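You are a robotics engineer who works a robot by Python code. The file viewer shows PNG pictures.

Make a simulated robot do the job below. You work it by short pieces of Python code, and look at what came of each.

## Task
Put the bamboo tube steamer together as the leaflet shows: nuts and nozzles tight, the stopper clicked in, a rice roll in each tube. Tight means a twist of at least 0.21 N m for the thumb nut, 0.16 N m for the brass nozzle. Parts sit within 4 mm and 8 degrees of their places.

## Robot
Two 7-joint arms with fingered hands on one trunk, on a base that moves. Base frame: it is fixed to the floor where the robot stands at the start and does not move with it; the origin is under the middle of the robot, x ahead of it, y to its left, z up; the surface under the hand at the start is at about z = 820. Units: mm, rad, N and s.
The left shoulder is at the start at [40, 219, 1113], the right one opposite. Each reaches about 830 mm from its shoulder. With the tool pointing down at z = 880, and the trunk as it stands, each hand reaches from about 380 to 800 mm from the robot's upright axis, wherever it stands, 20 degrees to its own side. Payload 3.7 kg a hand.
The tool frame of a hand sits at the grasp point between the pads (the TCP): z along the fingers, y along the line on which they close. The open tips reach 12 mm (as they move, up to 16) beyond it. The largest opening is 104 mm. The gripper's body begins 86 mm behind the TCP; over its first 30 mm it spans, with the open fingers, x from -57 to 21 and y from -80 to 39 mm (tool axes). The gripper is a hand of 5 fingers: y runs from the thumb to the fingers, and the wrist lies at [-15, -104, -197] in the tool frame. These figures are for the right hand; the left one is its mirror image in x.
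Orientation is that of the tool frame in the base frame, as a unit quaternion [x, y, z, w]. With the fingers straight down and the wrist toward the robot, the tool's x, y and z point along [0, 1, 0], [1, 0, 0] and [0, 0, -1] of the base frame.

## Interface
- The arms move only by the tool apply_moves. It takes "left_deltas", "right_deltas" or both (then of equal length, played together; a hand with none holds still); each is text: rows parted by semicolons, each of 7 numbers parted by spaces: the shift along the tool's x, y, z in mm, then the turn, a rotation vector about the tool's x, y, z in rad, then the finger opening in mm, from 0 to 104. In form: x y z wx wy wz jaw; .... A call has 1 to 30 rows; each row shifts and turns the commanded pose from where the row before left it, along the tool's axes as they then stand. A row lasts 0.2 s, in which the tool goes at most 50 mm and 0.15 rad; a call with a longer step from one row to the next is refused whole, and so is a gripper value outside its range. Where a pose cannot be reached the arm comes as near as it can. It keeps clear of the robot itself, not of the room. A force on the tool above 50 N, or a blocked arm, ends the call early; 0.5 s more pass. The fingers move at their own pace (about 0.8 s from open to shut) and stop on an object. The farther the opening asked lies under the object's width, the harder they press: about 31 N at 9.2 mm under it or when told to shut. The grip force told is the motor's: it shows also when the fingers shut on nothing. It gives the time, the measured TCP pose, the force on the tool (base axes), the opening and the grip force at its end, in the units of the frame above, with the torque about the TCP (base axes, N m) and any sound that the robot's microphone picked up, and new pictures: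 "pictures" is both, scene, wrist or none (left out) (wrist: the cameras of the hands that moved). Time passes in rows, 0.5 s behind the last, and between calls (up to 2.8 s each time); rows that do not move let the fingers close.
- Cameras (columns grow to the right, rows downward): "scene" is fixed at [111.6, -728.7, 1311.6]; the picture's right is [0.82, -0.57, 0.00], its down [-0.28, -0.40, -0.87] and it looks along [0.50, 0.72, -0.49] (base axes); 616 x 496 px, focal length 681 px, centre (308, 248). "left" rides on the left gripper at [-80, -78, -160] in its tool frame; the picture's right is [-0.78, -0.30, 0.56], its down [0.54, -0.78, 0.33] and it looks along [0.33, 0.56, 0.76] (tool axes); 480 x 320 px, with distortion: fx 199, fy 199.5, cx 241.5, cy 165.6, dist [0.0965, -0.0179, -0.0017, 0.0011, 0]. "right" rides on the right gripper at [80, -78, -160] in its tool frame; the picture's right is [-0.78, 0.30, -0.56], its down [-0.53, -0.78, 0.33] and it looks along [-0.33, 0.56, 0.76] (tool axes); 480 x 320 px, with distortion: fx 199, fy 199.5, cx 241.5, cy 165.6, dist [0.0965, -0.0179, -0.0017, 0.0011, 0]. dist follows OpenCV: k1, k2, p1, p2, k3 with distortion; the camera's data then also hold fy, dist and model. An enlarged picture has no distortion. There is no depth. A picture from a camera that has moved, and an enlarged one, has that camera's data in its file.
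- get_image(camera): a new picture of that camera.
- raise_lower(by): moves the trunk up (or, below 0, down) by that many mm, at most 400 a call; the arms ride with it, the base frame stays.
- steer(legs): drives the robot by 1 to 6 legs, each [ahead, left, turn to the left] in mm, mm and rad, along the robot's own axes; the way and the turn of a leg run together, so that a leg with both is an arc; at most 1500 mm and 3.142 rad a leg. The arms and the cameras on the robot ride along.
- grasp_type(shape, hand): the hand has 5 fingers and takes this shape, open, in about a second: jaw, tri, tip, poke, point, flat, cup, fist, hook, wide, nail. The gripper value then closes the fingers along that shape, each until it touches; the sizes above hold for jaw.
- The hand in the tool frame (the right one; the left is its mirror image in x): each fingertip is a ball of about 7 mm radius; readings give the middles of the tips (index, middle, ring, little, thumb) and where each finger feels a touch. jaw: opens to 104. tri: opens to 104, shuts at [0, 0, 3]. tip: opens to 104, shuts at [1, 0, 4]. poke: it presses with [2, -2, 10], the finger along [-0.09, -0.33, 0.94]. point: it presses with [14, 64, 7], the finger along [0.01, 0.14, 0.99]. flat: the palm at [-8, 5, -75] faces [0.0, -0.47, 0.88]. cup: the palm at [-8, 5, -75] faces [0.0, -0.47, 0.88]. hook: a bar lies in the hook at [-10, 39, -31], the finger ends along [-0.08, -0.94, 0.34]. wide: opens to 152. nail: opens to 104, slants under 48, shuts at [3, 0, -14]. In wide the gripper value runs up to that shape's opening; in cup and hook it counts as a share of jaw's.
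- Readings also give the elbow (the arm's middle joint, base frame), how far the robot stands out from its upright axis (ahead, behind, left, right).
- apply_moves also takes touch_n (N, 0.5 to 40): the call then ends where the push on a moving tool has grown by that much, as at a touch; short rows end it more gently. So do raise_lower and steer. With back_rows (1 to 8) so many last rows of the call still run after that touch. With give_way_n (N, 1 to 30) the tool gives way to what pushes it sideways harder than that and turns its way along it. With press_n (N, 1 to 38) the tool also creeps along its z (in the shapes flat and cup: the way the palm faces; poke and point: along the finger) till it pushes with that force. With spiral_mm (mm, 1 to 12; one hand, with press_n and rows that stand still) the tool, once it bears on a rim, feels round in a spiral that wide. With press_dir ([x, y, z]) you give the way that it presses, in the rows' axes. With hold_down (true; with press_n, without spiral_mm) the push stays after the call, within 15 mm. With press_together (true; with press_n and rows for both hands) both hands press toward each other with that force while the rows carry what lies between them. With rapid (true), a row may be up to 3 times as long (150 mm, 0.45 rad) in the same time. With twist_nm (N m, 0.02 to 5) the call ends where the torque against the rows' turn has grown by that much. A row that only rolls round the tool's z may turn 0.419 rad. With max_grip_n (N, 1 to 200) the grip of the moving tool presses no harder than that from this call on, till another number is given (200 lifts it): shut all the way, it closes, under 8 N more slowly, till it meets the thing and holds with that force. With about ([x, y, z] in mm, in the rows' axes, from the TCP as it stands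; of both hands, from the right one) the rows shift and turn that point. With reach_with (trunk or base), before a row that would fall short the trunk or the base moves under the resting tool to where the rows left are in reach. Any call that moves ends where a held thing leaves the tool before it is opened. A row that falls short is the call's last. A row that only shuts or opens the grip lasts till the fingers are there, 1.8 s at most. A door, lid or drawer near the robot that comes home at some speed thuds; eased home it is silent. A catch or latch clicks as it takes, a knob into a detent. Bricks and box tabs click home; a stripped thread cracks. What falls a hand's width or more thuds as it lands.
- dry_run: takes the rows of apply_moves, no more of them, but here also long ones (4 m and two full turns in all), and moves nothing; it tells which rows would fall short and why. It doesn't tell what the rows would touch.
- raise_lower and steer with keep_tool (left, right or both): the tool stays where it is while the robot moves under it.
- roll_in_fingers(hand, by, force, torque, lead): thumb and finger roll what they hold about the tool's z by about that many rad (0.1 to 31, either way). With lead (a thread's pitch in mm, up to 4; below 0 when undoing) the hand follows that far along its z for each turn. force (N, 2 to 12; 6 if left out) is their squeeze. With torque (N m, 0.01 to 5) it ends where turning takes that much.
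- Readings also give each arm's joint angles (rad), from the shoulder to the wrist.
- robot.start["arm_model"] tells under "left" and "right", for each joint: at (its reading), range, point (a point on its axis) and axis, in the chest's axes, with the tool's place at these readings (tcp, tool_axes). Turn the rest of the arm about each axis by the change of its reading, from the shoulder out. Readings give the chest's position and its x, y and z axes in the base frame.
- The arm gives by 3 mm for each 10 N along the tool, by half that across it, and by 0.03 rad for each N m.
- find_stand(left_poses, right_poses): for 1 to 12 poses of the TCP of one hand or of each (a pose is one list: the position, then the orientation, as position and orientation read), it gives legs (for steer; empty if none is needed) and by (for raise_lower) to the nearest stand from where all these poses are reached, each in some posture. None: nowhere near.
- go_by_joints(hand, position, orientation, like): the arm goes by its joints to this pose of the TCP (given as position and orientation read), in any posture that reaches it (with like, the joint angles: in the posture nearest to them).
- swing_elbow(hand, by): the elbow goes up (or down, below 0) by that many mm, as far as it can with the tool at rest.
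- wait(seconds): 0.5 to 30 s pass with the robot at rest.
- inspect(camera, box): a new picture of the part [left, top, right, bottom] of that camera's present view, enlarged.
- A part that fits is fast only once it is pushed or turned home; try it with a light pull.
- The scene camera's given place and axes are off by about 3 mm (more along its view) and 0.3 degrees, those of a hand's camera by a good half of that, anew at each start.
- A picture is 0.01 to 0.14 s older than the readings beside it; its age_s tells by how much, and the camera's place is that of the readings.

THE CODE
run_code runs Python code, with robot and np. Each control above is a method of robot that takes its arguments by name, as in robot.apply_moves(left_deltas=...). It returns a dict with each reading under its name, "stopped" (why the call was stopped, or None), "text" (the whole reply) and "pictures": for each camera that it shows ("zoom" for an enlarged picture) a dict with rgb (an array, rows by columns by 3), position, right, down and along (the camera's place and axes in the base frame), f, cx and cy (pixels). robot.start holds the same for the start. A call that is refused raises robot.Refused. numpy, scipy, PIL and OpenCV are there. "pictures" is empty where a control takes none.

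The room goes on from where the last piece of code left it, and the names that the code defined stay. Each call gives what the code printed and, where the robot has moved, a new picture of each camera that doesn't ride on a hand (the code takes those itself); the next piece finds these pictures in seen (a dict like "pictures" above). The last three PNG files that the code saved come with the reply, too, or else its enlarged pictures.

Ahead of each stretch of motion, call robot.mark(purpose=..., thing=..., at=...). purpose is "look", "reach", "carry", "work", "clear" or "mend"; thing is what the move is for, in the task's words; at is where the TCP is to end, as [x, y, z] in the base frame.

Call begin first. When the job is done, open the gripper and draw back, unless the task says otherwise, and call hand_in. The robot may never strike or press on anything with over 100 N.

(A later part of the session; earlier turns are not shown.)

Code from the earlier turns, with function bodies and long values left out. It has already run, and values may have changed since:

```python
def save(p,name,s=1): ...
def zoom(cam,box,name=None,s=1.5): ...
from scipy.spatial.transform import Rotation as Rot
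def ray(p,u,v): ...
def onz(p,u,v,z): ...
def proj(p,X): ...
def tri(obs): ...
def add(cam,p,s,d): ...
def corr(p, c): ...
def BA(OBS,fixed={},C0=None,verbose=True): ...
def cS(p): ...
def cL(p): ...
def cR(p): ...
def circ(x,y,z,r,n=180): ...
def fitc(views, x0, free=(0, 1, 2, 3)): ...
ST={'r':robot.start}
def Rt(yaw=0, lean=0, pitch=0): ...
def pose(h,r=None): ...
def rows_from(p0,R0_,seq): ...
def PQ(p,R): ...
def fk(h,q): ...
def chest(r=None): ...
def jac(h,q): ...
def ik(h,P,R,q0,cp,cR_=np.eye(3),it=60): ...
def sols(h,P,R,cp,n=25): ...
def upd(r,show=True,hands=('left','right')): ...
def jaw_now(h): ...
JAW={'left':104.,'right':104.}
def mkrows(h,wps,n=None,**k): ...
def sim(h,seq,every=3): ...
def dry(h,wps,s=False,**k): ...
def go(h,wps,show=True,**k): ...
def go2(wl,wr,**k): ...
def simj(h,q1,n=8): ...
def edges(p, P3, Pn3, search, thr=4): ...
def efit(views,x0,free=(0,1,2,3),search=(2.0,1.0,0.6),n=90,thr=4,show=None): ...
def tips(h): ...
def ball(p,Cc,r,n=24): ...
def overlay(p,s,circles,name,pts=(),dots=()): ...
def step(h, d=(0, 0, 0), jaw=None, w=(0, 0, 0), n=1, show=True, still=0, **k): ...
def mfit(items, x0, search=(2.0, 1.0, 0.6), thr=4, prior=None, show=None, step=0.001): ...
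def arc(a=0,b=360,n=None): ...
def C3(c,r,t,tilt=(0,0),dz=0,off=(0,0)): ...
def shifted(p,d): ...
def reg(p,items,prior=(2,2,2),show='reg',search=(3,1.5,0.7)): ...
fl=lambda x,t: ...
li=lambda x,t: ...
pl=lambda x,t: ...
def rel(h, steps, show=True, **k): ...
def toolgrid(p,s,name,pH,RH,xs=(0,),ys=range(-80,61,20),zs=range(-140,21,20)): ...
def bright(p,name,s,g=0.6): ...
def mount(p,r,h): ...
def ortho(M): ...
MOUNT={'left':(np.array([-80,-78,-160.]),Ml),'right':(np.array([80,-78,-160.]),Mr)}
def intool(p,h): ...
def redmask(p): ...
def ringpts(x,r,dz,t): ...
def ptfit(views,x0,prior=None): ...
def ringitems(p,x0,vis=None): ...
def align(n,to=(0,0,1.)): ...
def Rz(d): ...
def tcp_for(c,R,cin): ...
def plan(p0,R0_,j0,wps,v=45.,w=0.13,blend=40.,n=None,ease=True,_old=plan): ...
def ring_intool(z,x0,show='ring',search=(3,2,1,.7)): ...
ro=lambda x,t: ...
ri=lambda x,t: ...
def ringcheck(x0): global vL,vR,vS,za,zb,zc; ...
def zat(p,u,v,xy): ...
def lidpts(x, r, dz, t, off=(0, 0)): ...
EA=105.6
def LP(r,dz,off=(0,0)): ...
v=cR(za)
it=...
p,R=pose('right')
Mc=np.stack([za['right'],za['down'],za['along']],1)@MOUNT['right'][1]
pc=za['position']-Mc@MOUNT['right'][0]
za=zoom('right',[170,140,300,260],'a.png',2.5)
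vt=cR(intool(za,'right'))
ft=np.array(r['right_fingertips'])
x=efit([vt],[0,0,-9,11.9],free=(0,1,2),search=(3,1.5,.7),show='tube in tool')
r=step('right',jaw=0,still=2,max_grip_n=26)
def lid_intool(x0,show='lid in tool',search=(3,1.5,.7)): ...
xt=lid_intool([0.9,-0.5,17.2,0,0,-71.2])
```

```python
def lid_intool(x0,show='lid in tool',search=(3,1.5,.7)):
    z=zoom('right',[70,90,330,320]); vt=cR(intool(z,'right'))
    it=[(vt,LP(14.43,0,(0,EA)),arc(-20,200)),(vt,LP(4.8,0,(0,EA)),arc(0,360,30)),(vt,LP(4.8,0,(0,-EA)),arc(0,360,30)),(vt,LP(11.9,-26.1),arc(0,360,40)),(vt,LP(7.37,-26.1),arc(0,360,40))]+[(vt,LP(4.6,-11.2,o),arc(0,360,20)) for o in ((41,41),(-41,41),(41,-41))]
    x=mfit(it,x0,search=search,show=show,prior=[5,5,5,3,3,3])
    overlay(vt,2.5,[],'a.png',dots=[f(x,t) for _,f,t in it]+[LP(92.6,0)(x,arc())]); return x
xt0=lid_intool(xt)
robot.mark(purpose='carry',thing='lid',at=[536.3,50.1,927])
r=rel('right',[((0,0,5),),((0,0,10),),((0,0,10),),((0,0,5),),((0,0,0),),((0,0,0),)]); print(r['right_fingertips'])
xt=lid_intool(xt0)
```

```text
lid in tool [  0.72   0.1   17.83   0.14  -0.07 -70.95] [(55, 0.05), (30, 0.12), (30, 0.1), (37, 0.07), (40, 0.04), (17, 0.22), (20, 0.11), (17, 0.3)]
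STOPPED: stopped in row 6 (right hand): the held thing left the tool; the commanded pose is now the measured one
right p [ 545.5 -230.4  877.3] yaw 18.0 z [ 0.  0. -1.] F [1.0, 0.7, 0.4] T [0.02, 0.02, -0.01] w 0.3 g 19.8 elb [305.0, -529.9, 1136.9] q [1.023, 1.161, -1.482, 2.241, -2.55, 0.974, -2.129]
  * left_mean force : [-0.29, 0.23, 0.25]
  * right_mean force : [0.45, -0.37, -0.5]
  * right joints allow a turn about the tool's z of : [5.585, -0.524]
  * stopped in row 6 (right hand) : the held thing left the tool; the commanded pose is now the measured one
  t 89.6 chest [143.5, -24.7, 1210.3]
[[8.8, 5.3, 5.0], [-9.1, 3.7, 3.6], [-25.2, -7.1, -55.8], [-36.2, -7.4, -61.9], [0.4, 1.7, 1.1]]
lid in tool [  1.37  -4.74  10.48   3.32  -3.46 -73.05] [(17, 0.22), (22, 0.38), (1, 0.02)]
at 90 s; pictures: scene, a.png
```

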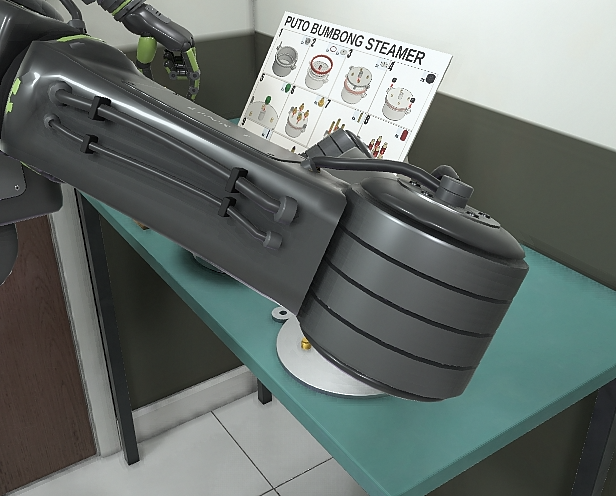

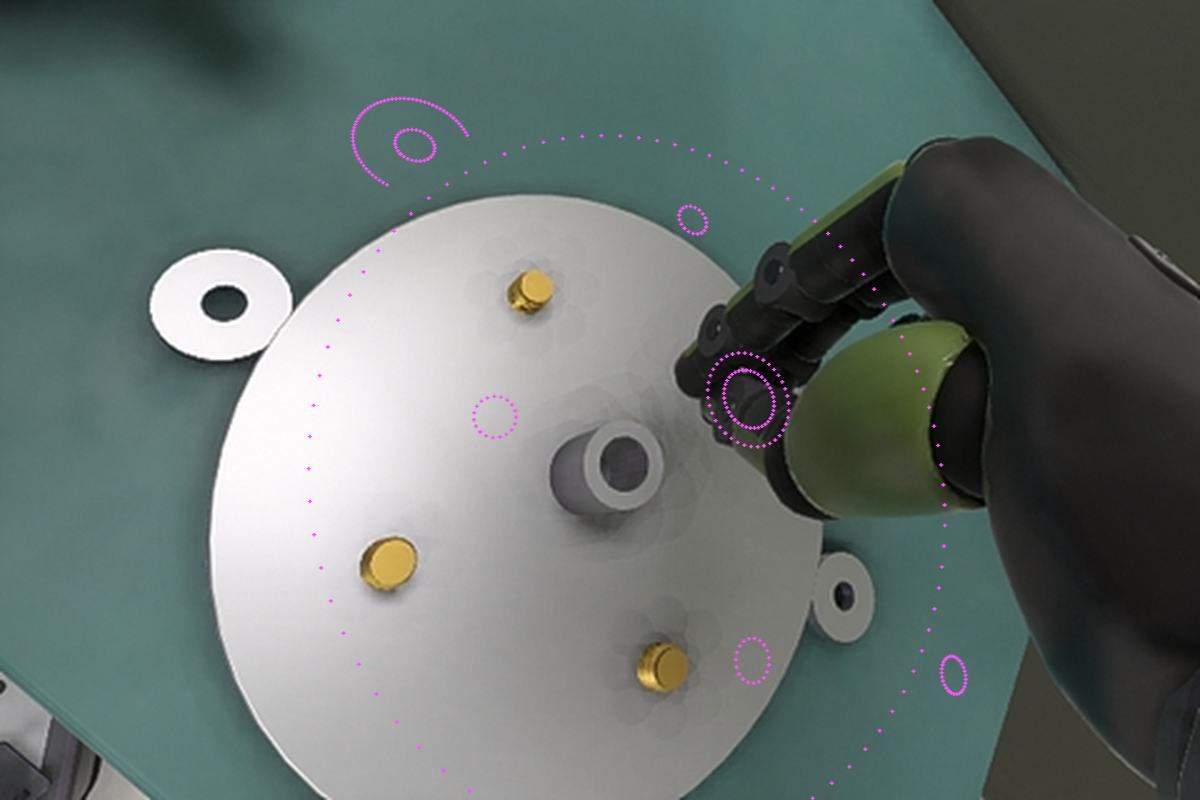

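```python
za=zoom('right',[70,90,330,320]); v=cR(za)
a=onz(v,224/2.5,303/2.5,827); b=onz(v,844/2.5,596/2.5,827); print(a,b,np.linalg.norm(a-b))
y0=np.degrees(np.arctan2(-(a-b)[0],(a-b)[1])); c=(a+b)/2
def liditems(v,sg=1,studs=((41,41),(-41,41),(-41,-41))):
    return [(v,LP(14.43,0,(0,EA)),arc(-20,200)),(v,LP(4.8,0,(0,EA)),arc(0,360,30)),(v,LP(4.8,0,(0,-EA)),arc(0,360,30)),(v,LP(11.9,26.1*sg),arc(0,360,40)),(v,LP(7.37,26.1*sg),arc(0,360,40))]+[(v,LP(4.6,11.2*sg,o),arc(0,360,20)) for o in studs]
xl=mfit(liditems(v),[*c,0,0,y0],search=(3,1.5,.7),prior=[5,5,5,.3,.3,2],show='lid')
def tcp_pic(z,h):
    Mc=np.stack([z['right'],z['down'],z['along']],1)@MOUNT[h][1]; return z['position']-Mc@MOUNT[h][0]
print('tcp by picture',tcp_pic(za,'right'),pose('right')[0], 'rel',xl[:3]-tcp_pic(za,'right'))
overlay(v,2.5,[],'a.png',dots=[f(xl,t) for _,f,t in liditems(v)]+[LP(92.6,0)(xl,arc())])
```

```text
[ 486.27 -127.86  827.  ] [ 559.2 -326.1  827. ] 211.23678658729756
lid [ 522.8  -227.1   826.94   -0.05    0.12   20.2 ] [(55, 0.02), (30, 0.08), (30, 0.15), (40, 0.06), (40, 0.06), (19, 0.13), (17, 0.28), (18, 0.2)]
tcp by picture [ 545.2  -232.05  877.48] [ 545.5 -230.4  877.3] rel [-22.4    4.95 -50.54]
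at 90 s; pictures: a.png
```

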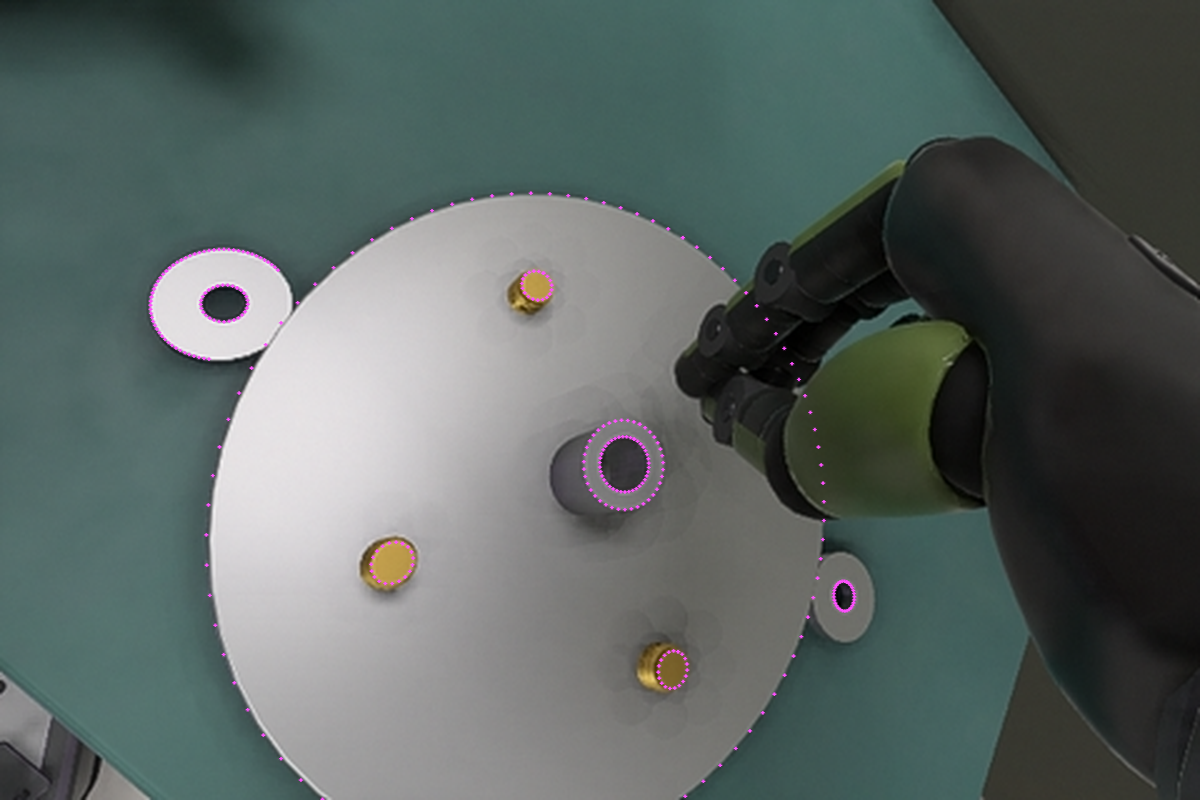

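```python
p,R=pose('right'); Rg=Rt(33)
d=xl[:3]-tcp_pic(za,'right'); tgt=p+d+[0,0,17.3]-Rg.apply([-0.3,0,0])
robot.mark(purpose='mend',thing='lid',at=[float(a) for a in tgt])
wr=[(np.r_[tgt[:2],876],Rg,44,6),(tgt,Rg,42)]
r=dry('right',wr,v=12,w=0.1)
r=go('right',wr,v=12,w=0.1); print(r['right_fingertips'])
xt=lid_intool([-0.3,0,17.3,0,0,-90+33-20.2])
```

```text
7 rows: every row is in reach
right p [ 521.9 -226.3  843.2] yaw 33.1 z [ 0. -0. -1.] F [-0.6, -0.3, 0.7] T [0.01, 0.01, 0.03] w 40.8 g 0.0 elb [292.7, -531.0, 1136.1] q [0.972, 1.196, -1.55, 2.19, -2.515, 0.733, -2.405]
  * right joints allow a turn about the tool's z of : [5.934, -0.349]
  t 91.4 chest [143.3, -24.8, 1210.3]
[[9.6, 27.9, 3.8], [-8.4, 27.7, 4.5], [-25.2, -7.3, -55.1], [-37.1, -7.8, -61.9], [-0.4, -29.2, 2.5]]
lid in tool [  0.66   0.99  16.67   0.32   0.06 -76.96] [(55, 0.05), (30, 0.13), (30, 0.1), (36, 0.11), (40, 0.07), (17, 0.2), (20, 0.11), (19, 0.16)]
at 91 s; pictures: scene, a.png
```

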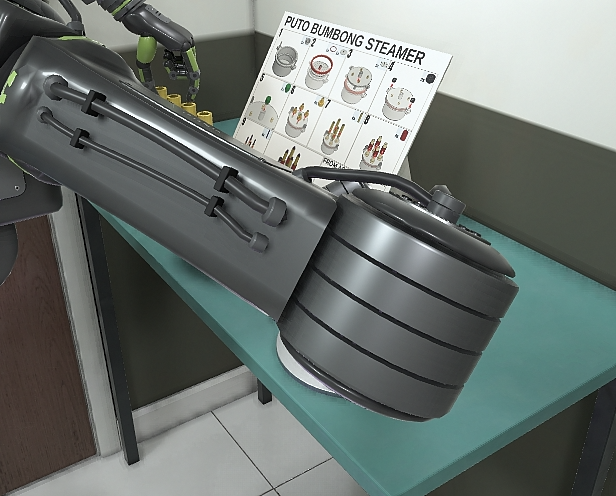

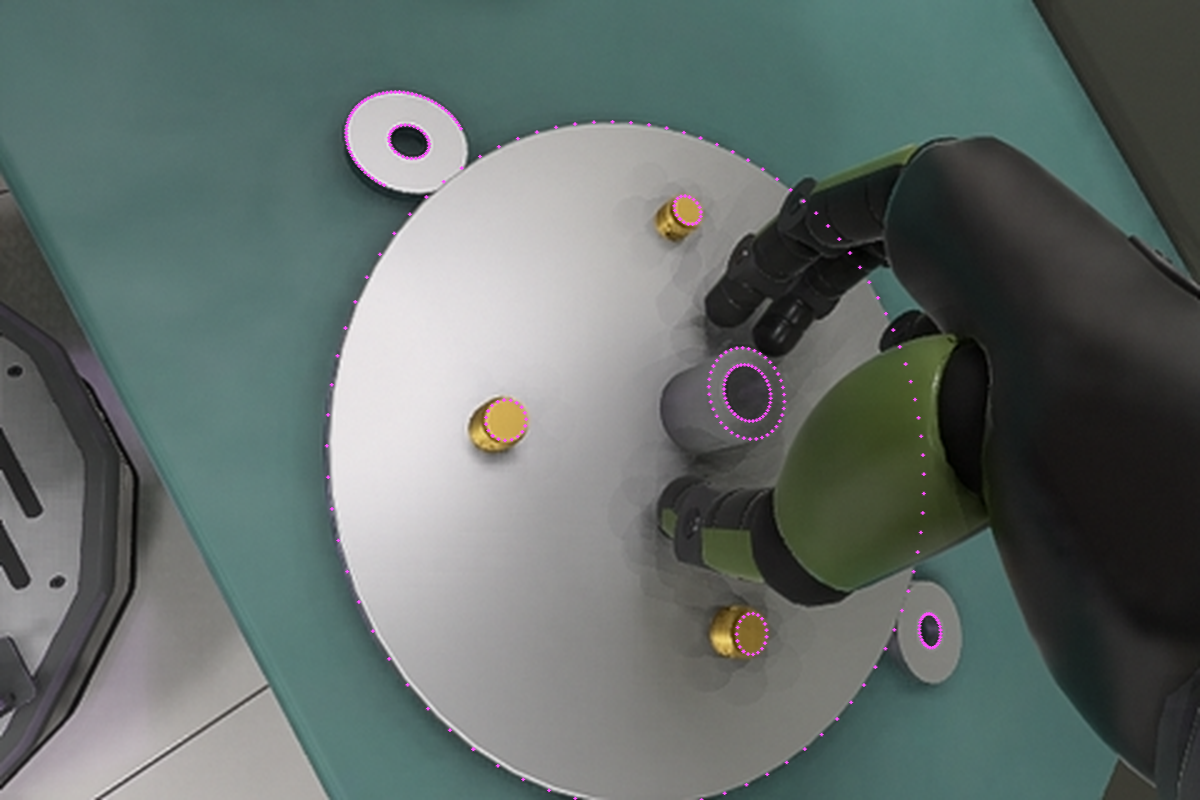

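```python
def tstep(h,d=(0,0,0),**k):
    return step(h,pose(h)[1].apply(np.array(d,float)),**k)
r=tstep('right',(1.0,1.0,0),jaw=0,still=6,max_grip_n=10); print(r['right_fingertips'])
xt0=lid_intool(xt-[1,1,0,0,0,0])
if r['right_grasp_force']>8:
    robot.mark(purpose='carry',thing='lid',at=[536.3,50.1,927])
    r=rel('right',[((0,0,3),),((0,0,4),),((0,0,0),),((0,0,0),),((0,0,0),),((0,0,0),)]); print(r['right_fingertips'])
    xt=lid_intool(xt0)
```

```text
right p [ 522.7 -224.9  843.1] yaw 33.0 z [ 0.  0. -1.] F [0.1, 0.9, -0.1] T [0.01, 0.01, -0.02] w 14.9 g 7.9 elb [294.3, -530.7, 1139.0] q [0.972, 1.19, -1.548, 2.192, -2.519, 0.74, -2.398]
  * left_mean force : [0.06, -0.16, 0.05]
  * right_mean force : [0.25, 0.21, 0.05]
  * right_touch : [[6.8, 8.4, 5.4], [-6.2, 9.9, 3.3], None, None, [-0.1, -13.0, 2.5]]
  * right joints allow a turn about the tool's z of : [5.934, -0.349]
  t 93.3 chest [143.4, -24.6, 1210.3]
[[9.3, 12.4, 4.6], [-8.0, 14.3, 4.2], [-25.9, -7.4, -60.0], [-35.6, -7.1, -67.7], [-0.5, -17.7, 3.5]]
lid in tool [ -0.92  -0.25  16.89   0.31  -0.02 -77.04] [(55, 0.04), (30, 0.13), (30, 0.09), (38, 0.08), (39, 0.07), (17, 0.18), (20, 0.1), (18, 0.16)]
at 93 s; pictures: scene, a.png
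```

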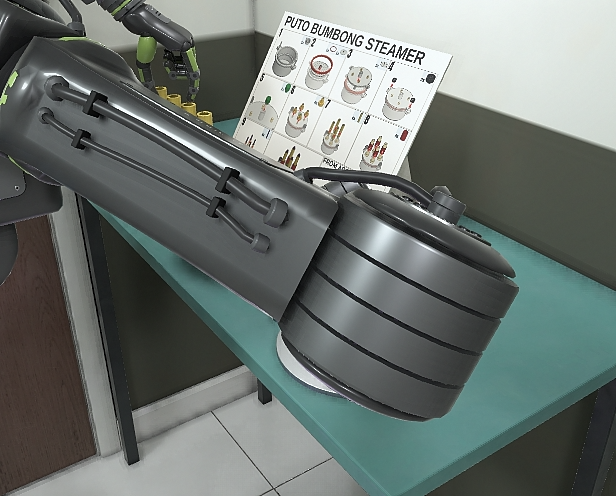

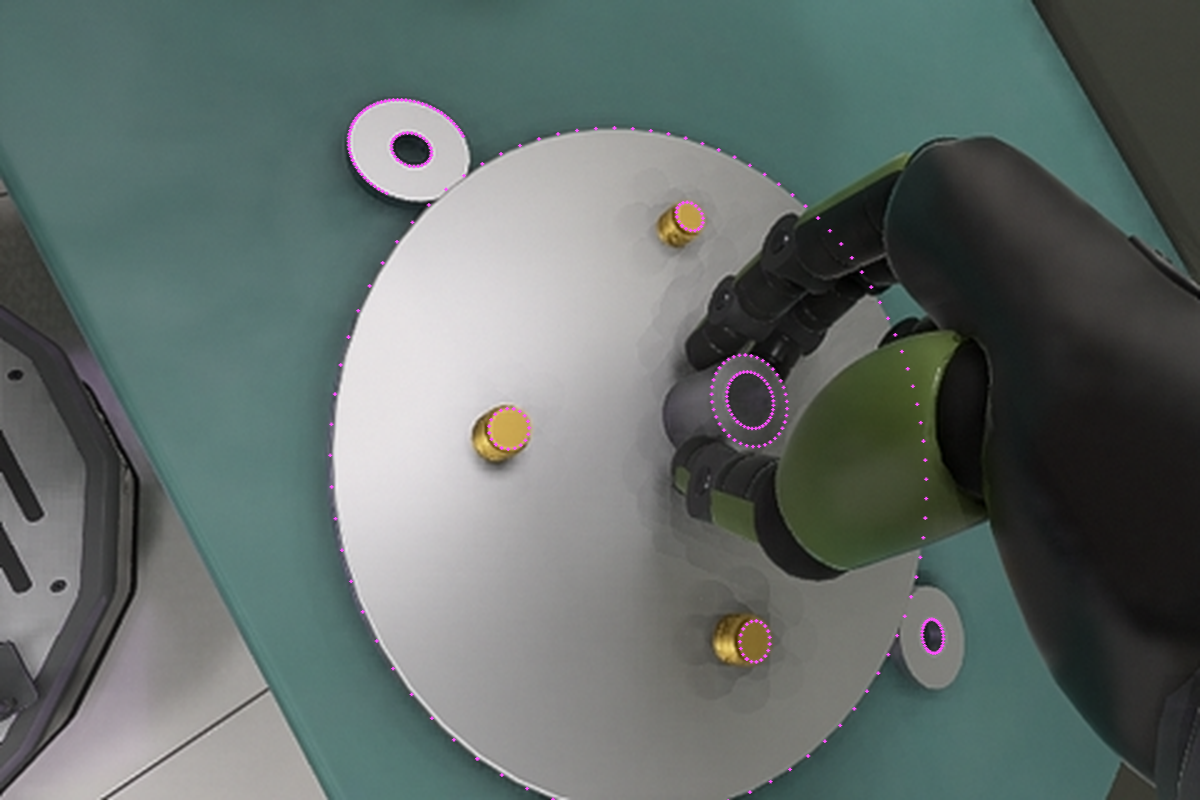

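```python
robot.mark(purpose='carry',thing='lid',at=[536.3,50.1,927])
r=rel('right',[((0,0,3),),((0,0,4),),((0,0,0),),((0,0,0),),((0,0,0),),((0,0,0),)]); print(r['right_fingertips'])
xt=lid_intool(xt0)
```

```text
right p [ 523.4 -225.3  849.4] yaw 33.0 z [ 0.  0. -1.] F [0.1, 0.4, -3.9] T [0.01, -0.02, -0.04] w 14.1 g 10.3 elb [290.5, -533.3, 1136.4] q [0.983, 1.199, -1.543, 2.204, -2.503, 0.749, -2.405]
  * left_mean force : [-0.16, -0.22, 0.13]
  * right_mean force : [0.16, -0.46, -4.06]
  * right_touch : [[4.9, 6.4, 4.0], [-7.3, 10.0, 3.7], None, None, [-0.9, -11.1, 3.0]]
  * right joints allow a turn about the tool's z of : [5.934, -0.349]
  t 94.6 chest [143.6, -25.0, 1210.3]
[[9.3, 8.4, 4.8], [-8.0, 14.3, 4.2], [-25.8, -3.4, -65.7], [-37.1, -4.7, -71.2], [-0.5, -17.7, 3.5]]
lid in tool [ -4.21  -0.51  21.97   0.33   0.1  -77.5 ] [(16, 0.15), (10, 0.61), (30, 0.1), (34, 0.11), (32, 0.09), (13, 0.11), (9, 0.06), (15, 0.2)]
at 95 s; pictures: scene, a.png
```

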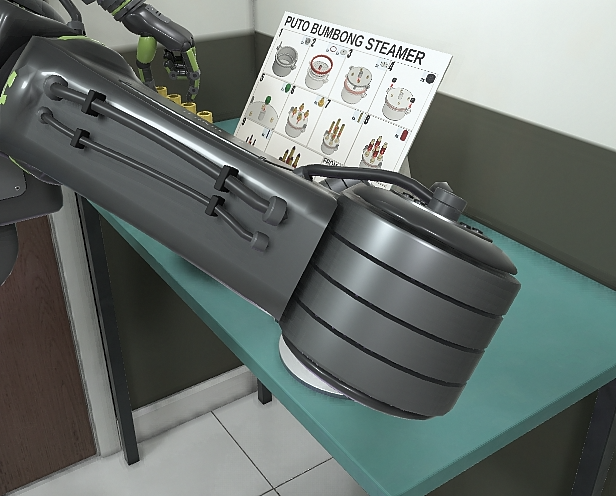

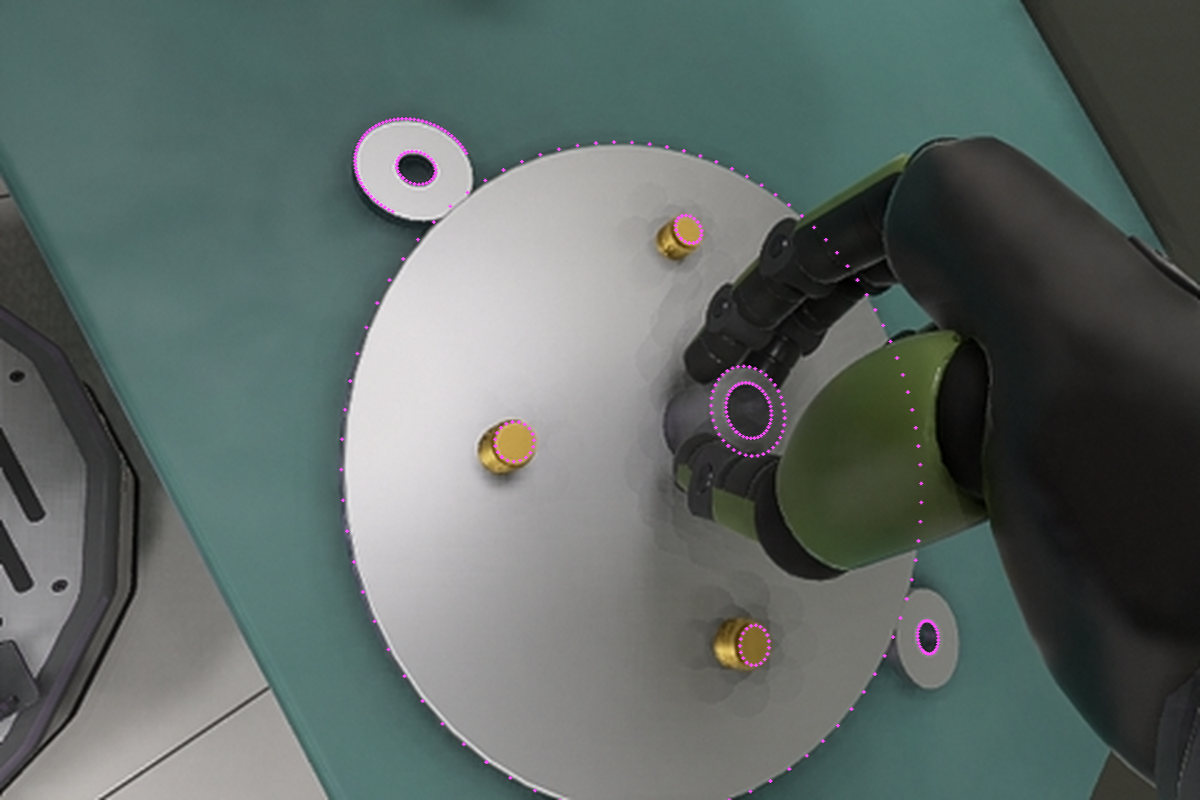

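```python
xt=lid_intool(xt,search=(2,1,.7,.5))
zz=zoom('right',[205,165,285,235]); bright(zz,'b.png',2.5)
r=upd(robot.wait(seconds=1.5),hands=('right',)); print(r['right_fingertips'])
xt2=lid_intool(xt,search=(3,2,1,.7,.5))
zz=zoom('right',[205,165,285,235]); bright(zz,'c.png',2.5)
```

```text
lid in tool [ -4.48  -0.56  22.4    0.34   0.03 -77.6 ] [(55, 0.05), (30, 0.11), (30, 0.08), (33, 0.1), (40, 0.05), (16, 0.22), (20, 0.13), (18, 0.15)]
right p [ 523.2 -225.1  849.4] yaw 33.3 z [ 0.  0. -1.] F [-0.1, -0.3, -3.3] T [0.07, -0.04, -0.03] w 14.2 g 9.9 elb [290.5, -533.3, 1136.4] q [0.983, 1.199, -1.543, 2.206, -2.503, 0.749, -2.405]
  * left_mean force : [-0.07, 0.09, 0.07]
  * right_mean force : [-0.14, -0.53, -3.07]
  * right_touch : [[3.3, 5.6, 3.1], [-7.6, 10.8, 3.3], None, None, [-1.4, -11.5, 2.8]]
  t 96.1 chest [143.5, -25.0, 1210.3]
[[9.3, 8.4, 4.8], [-9.0, 13.8, 4.2], [-25.8, -3.4, -65.7], [-37.1, -4.7, -71.2], [-0.5, -17.7, 3.5]]
lid in tool [ -4.62  -0.55  22.45   0.44  -0.01 -77.52] [(55, 0.06), (30, 0.13), (30, 0.1), (34, 0.1), (40, 0.05), (16, 0.22), (20, 0.12), (16, 0.17)]
at 96 s; pictures: scene, b.png, a.png, c.png
```

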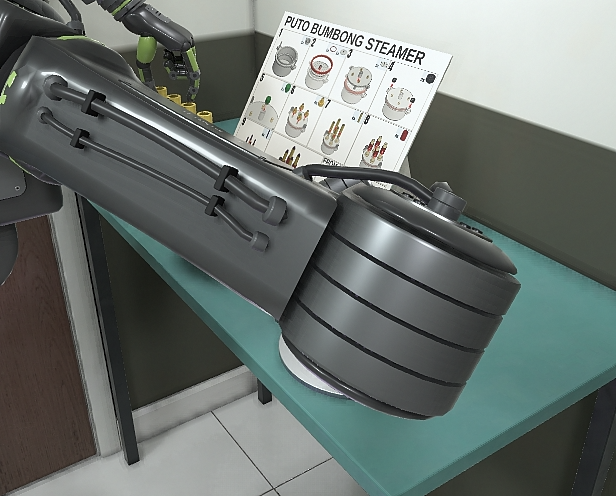

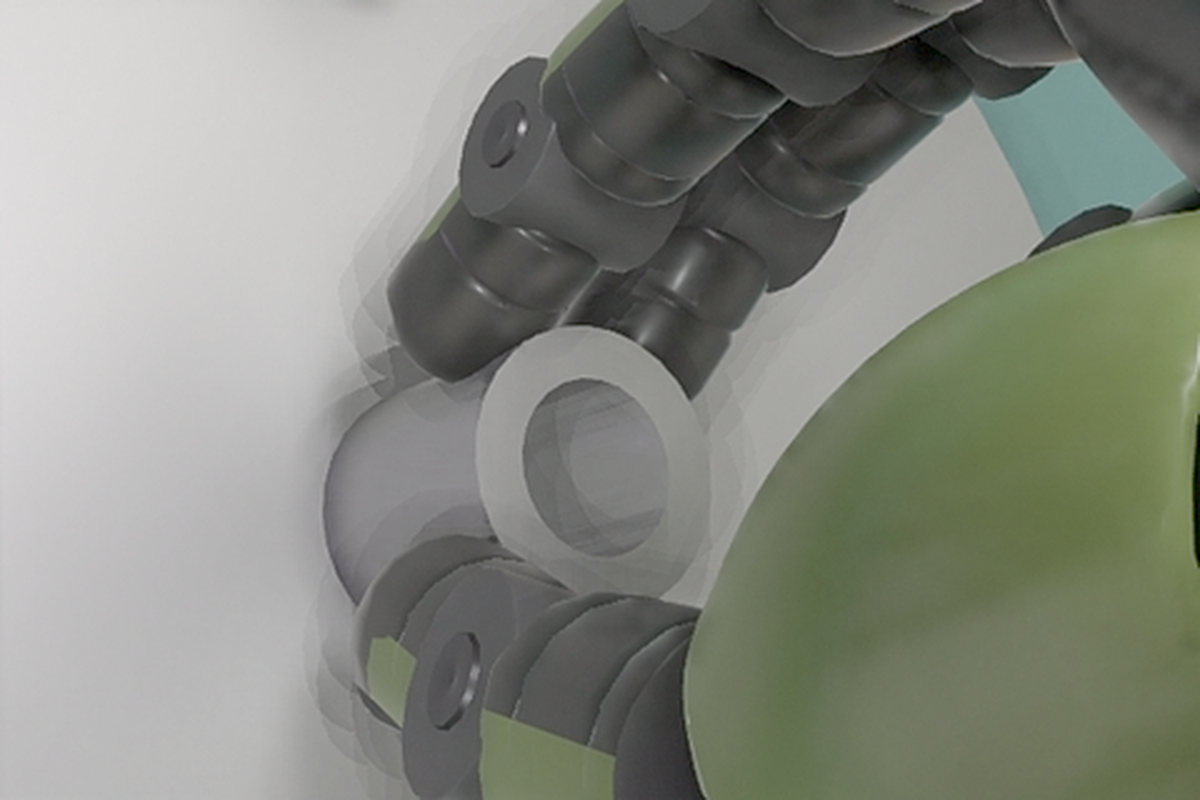

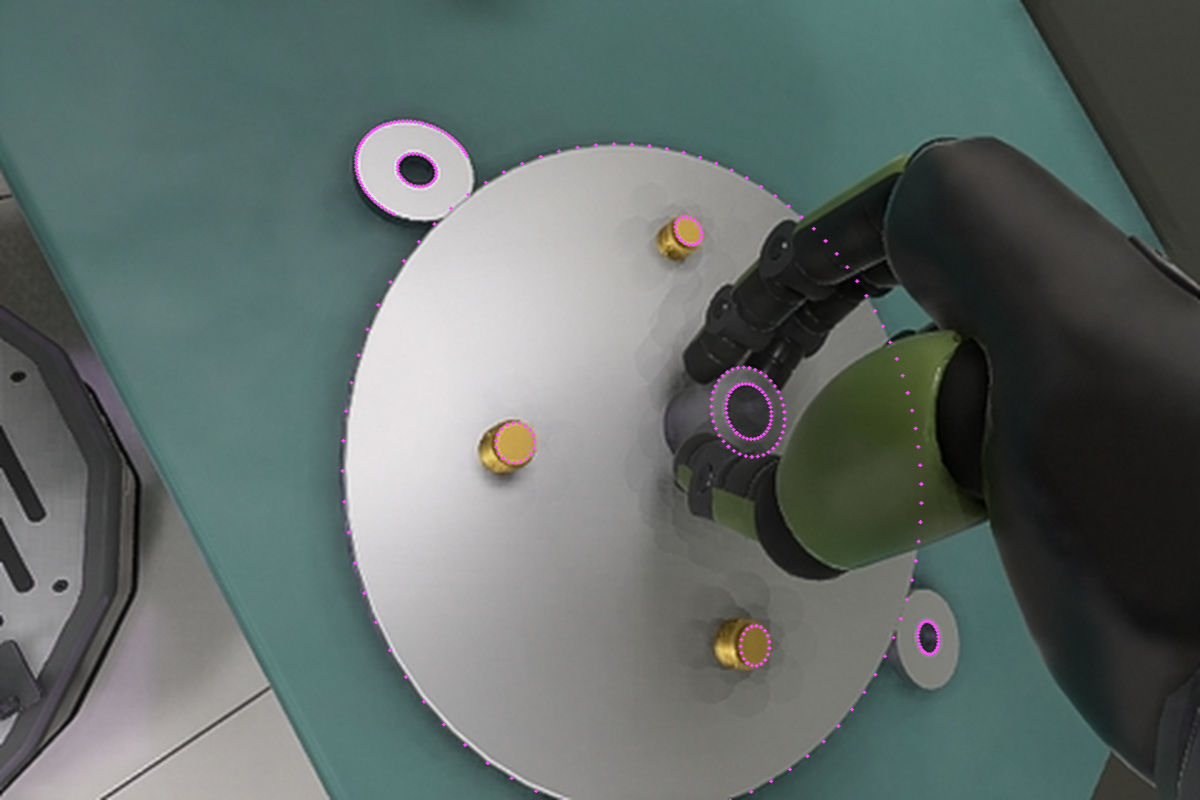

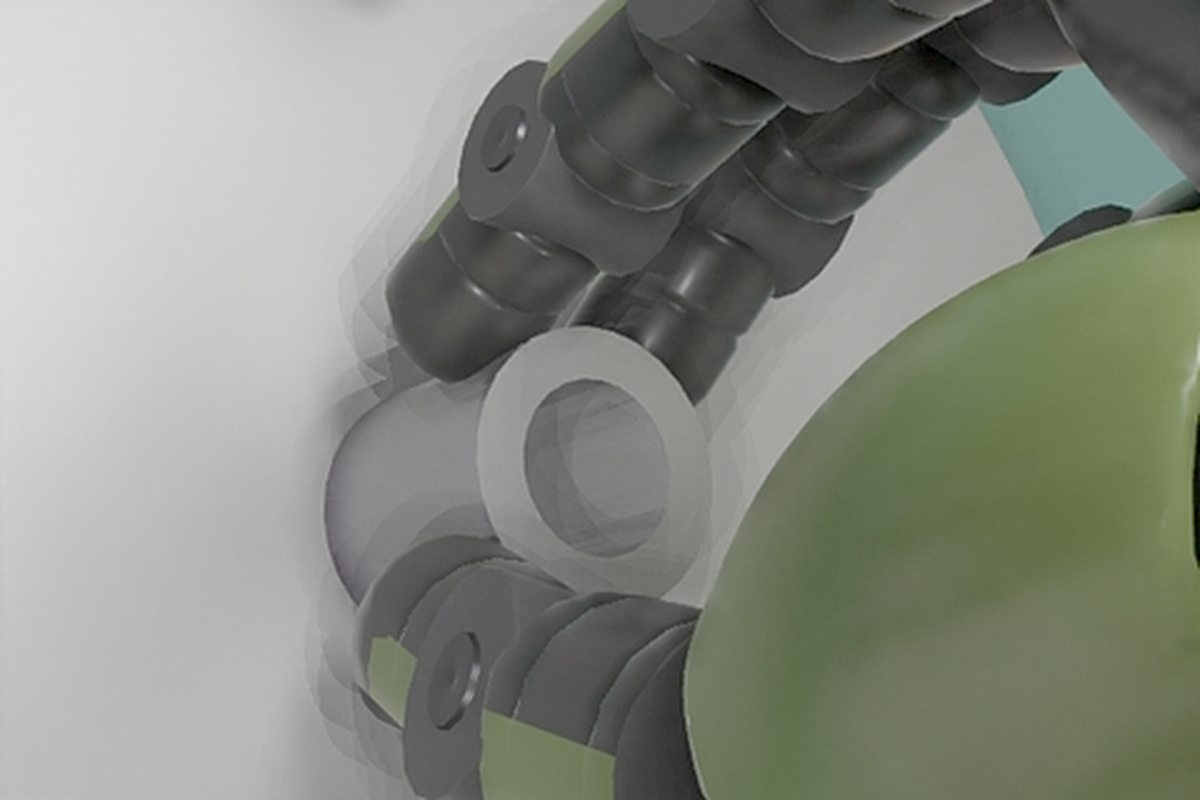

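```python
robot.mark(purpose='mend',thing='lid',at=[523,-227,843])
r=step('right',jaw=50,show=False)
r=rel('right',[((0,0,10),None,70),((0,0,14),None,90),((0,0,6),None,104)],show=False)
r=upd(robot.grasp_type(shape='tip',hand='right'),hands=('right',)); JAW['right']=104.; print(r['right_fingertips'])
xt=lid_intool(xt2+[0,0,30,0,0,0],search=(4,3,1.5,.7))
```

```text
right p [ 522.4 -225.1  880.6] yaw 33.1 z [ 0.  0. -1.] F [0.6, -0.5, -0.3] T [0.01, 0.01, -0.01] w 97.3 g 0.1 elb [290.1, -535.3, 1149.2] q [1.047, 1.23, -1.513, 2.264, -2.4, 0.806, -2.443]
  t 99.7 chest [143.3, -24.8, 1210.3]
[[0.5, 58.6, 1.9], [-9.3, -3.7, -44.9], [-25.4, -6.6, -56.0], [-37.2, -7.5, -61.4], [-0.5, -59.4, 1.0]]
lid in tool [ -4.87  -0.87  54.04   0.26  -0.01 -77.56] [(55, 0.05), (30, 0.12), (30, 0.16), (40, 0.07), (40, 0.06), (16, 0.26), (20, 0.11), (4, 0.6)]
at 100 s; pictures: scene, a.png
```

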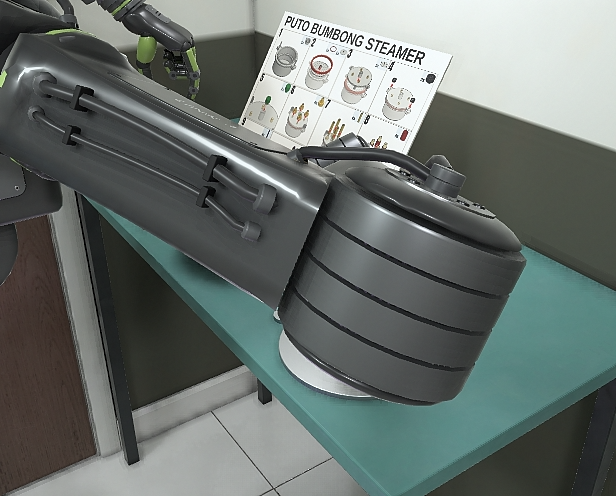

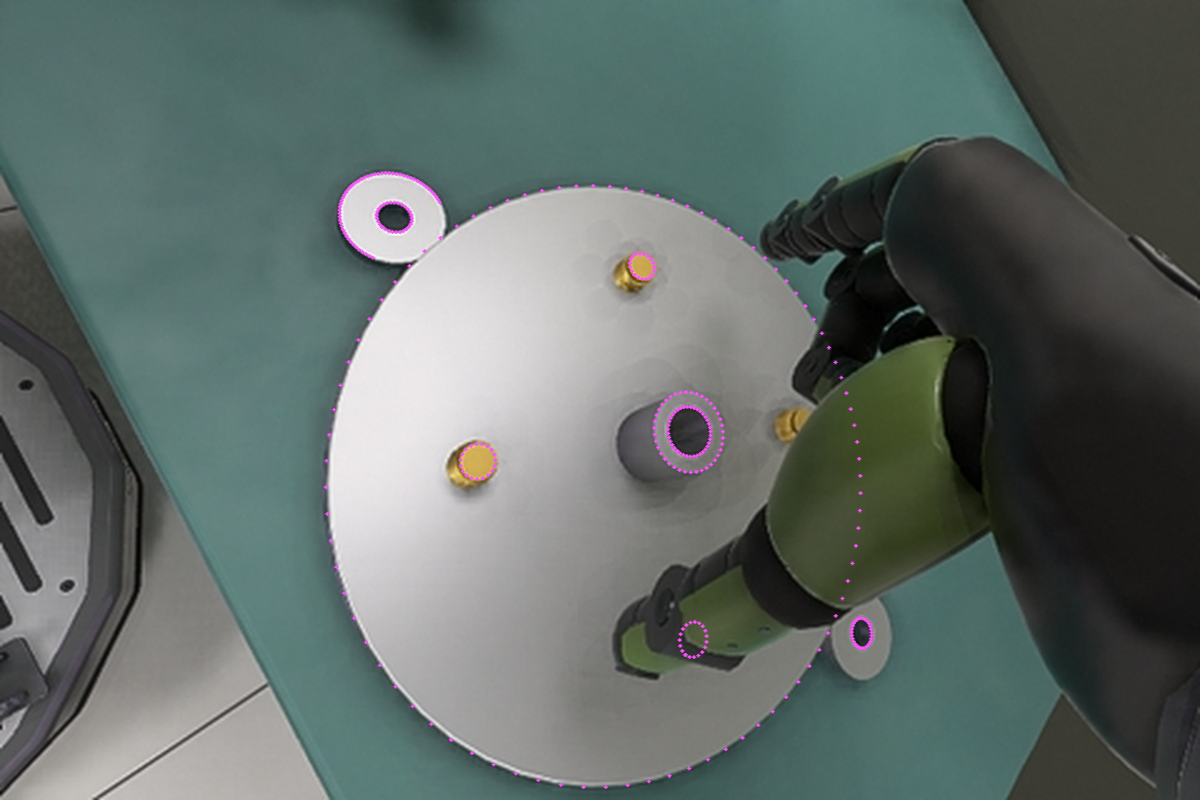

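```python
p,R=pose('right'); d=R.apply(xt[:3]-[0.3,-0.3,15.2])
r=rel('right',[(d*[.3,.3,.08],None,55),(d*[.4,.4,.22],None,36),(d*[.3,.3,.3],None,36),(d*[0,0,.22],None,36),(d*[0,0,.12],None,36),(d*[0,0,.06],None,36)]); print(r['right_fingertips'])
xt=lid_intool([0.3,-0.3,15.2,0.3,0,-77.56])
zz=zoom('right',[205,165,285,235]); vt=cR(intool(zz,'right')); ft=np.array(r['right_fingertips'])
vt['rgb']=(255*(vt['rgb']/255.)**0.6).astype(np.uint8)
overlay(vt,2.5,[[xt[0],xt[1],3.5,11.9]],'b.png',dots=[ball(vt,ft[0],6.5),ball(vt,ft[4],7.5)])
```

```text
right p [ 523.8 -230.3  841.5] yaw 33.1 z [ 0.  0. -1.] F [-1.1, 0.6, 0.9] T [0.01, 0.01, 0.01] w 34.9 g 0.1 elb [292.1, -531.1, 1134.8] q [0.962, 1.199, -1.538, 2.178, -2.503, 0.723, -2.423]
  * right joints allow a turn about the tool's z of : [5.934, -0.349]
  t 103.4 chest [143.3, -24.8, 1210.3]
[[-0.6, 21.9, 4.0], [-8.8, -3.6, -47.8], [-25.4, -6.6, -56.0], [-37.2, -7.5, -61.4], [0.7, -23.9, 2.1]]
lid in tool [  0.95   0.32  14.83   0.3   -0.01 -77.57] [(55, 0.04), (30, 0.11), (30, 0.09), (39, 0.12), (40, 0.04), (16, 0.22), (20, 0.16), (18, 0.22)]
at 103 s; pictures: scene, a.png, b.png
```

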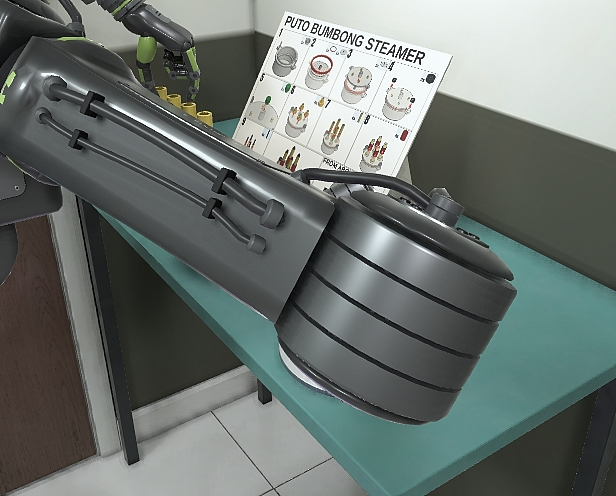

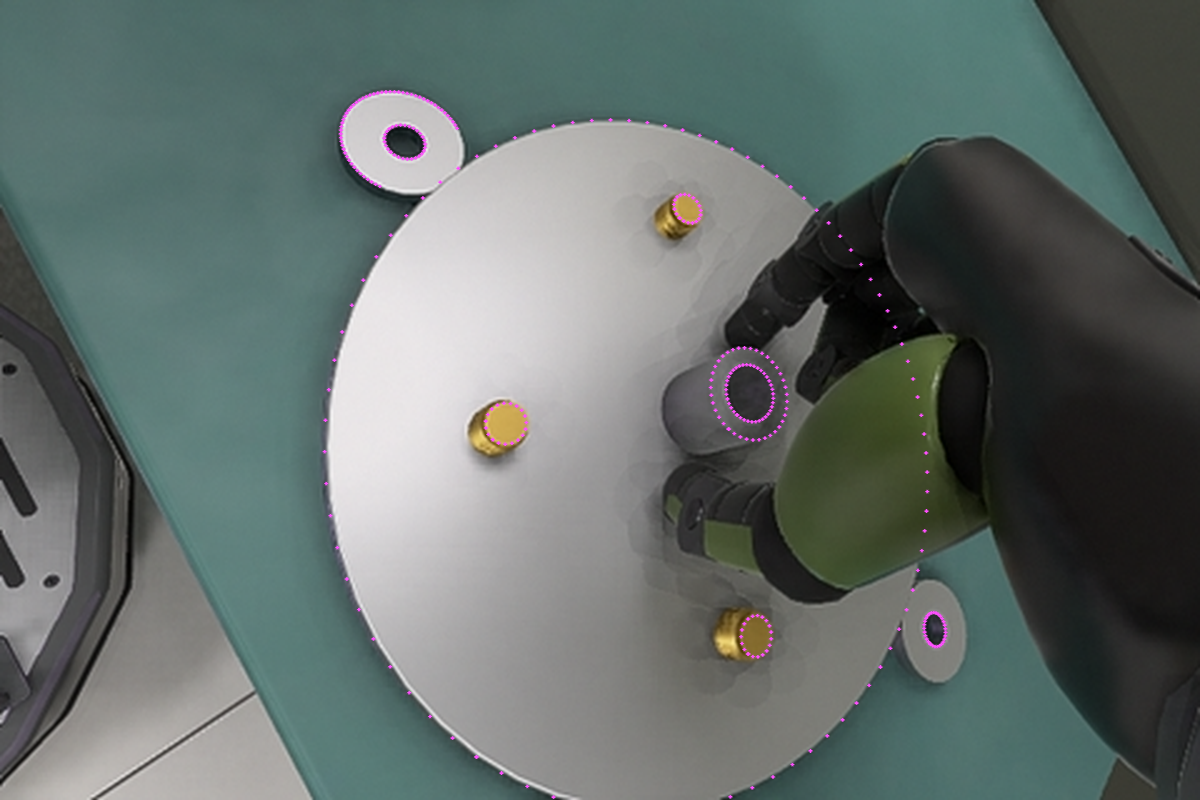

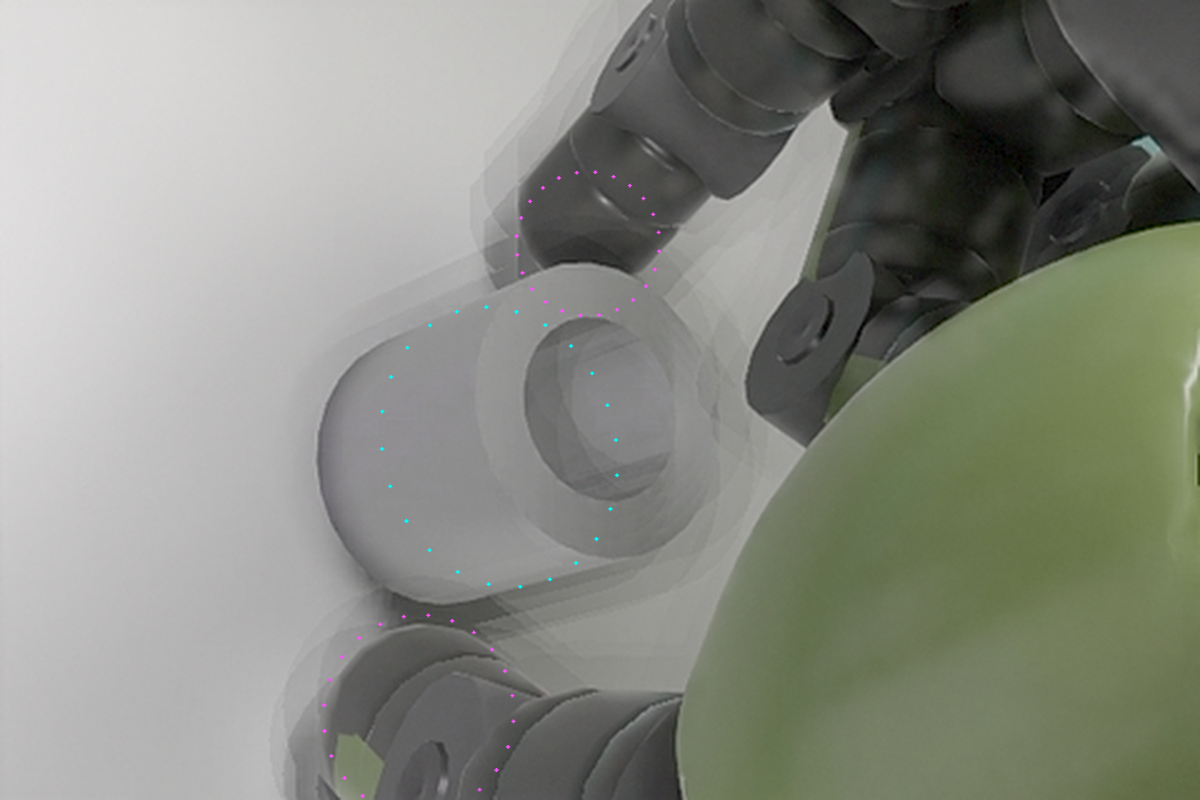

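```python
r=tstep('right',(0.9,0.4,0),jaw=0,still=6,max_grip_n=18); print(r['right_fingertips'])
xt0=lid_intool(xt-[1,0.4,0,0,0,0])
zz=zoom('right',[205,165,285,235]); bright(zz,'b.png',2.5)
```

```text
right p [ 525.1 -230.9  840.5] yaw 32.9 z [ 0.  0. -1.] F [-0.7, -0.2, -0.8] T [-0.01, 0.0, -0.02] w 19.9 g 18.0 elb [293.0, -530.3, 1135.1] q [0.96, 1.196, -1.536, 2.178, -2.506, 0.726, -2.419]
  * left_mean force : [-0.08, 0.23, -0.07]
  * right_mean force : [0.47, -0.17, 0.16]
  * right_touch : [[1.2, 11.8, 4.5], None, None, None, [0.3, -12.8, 3.3]]
  * right joints allow a turn about the tool's z of : [5.934, -0.349]
  t 105.9 chest [143.3, -24.9, 1210.3]
[[0.0, 15.1, 4.3], [-7.6, -1.7, -59.6], [-24.9, -6.2, -64.7], [-36.9, -6.3, -69.6], [1.3, -18.1, 3.3]]
lid in tool [  0.51  -0.26  14.92   0.26   0.03 -77.69] [(55, 0.04), (30, 0.1), (30, 0.11), (40, 0.08), (40, 0.03), (17, 0.23), (20, 0.15), (18, 0.1)]
at 106 s; pictures: scene, a.png, b.png
```

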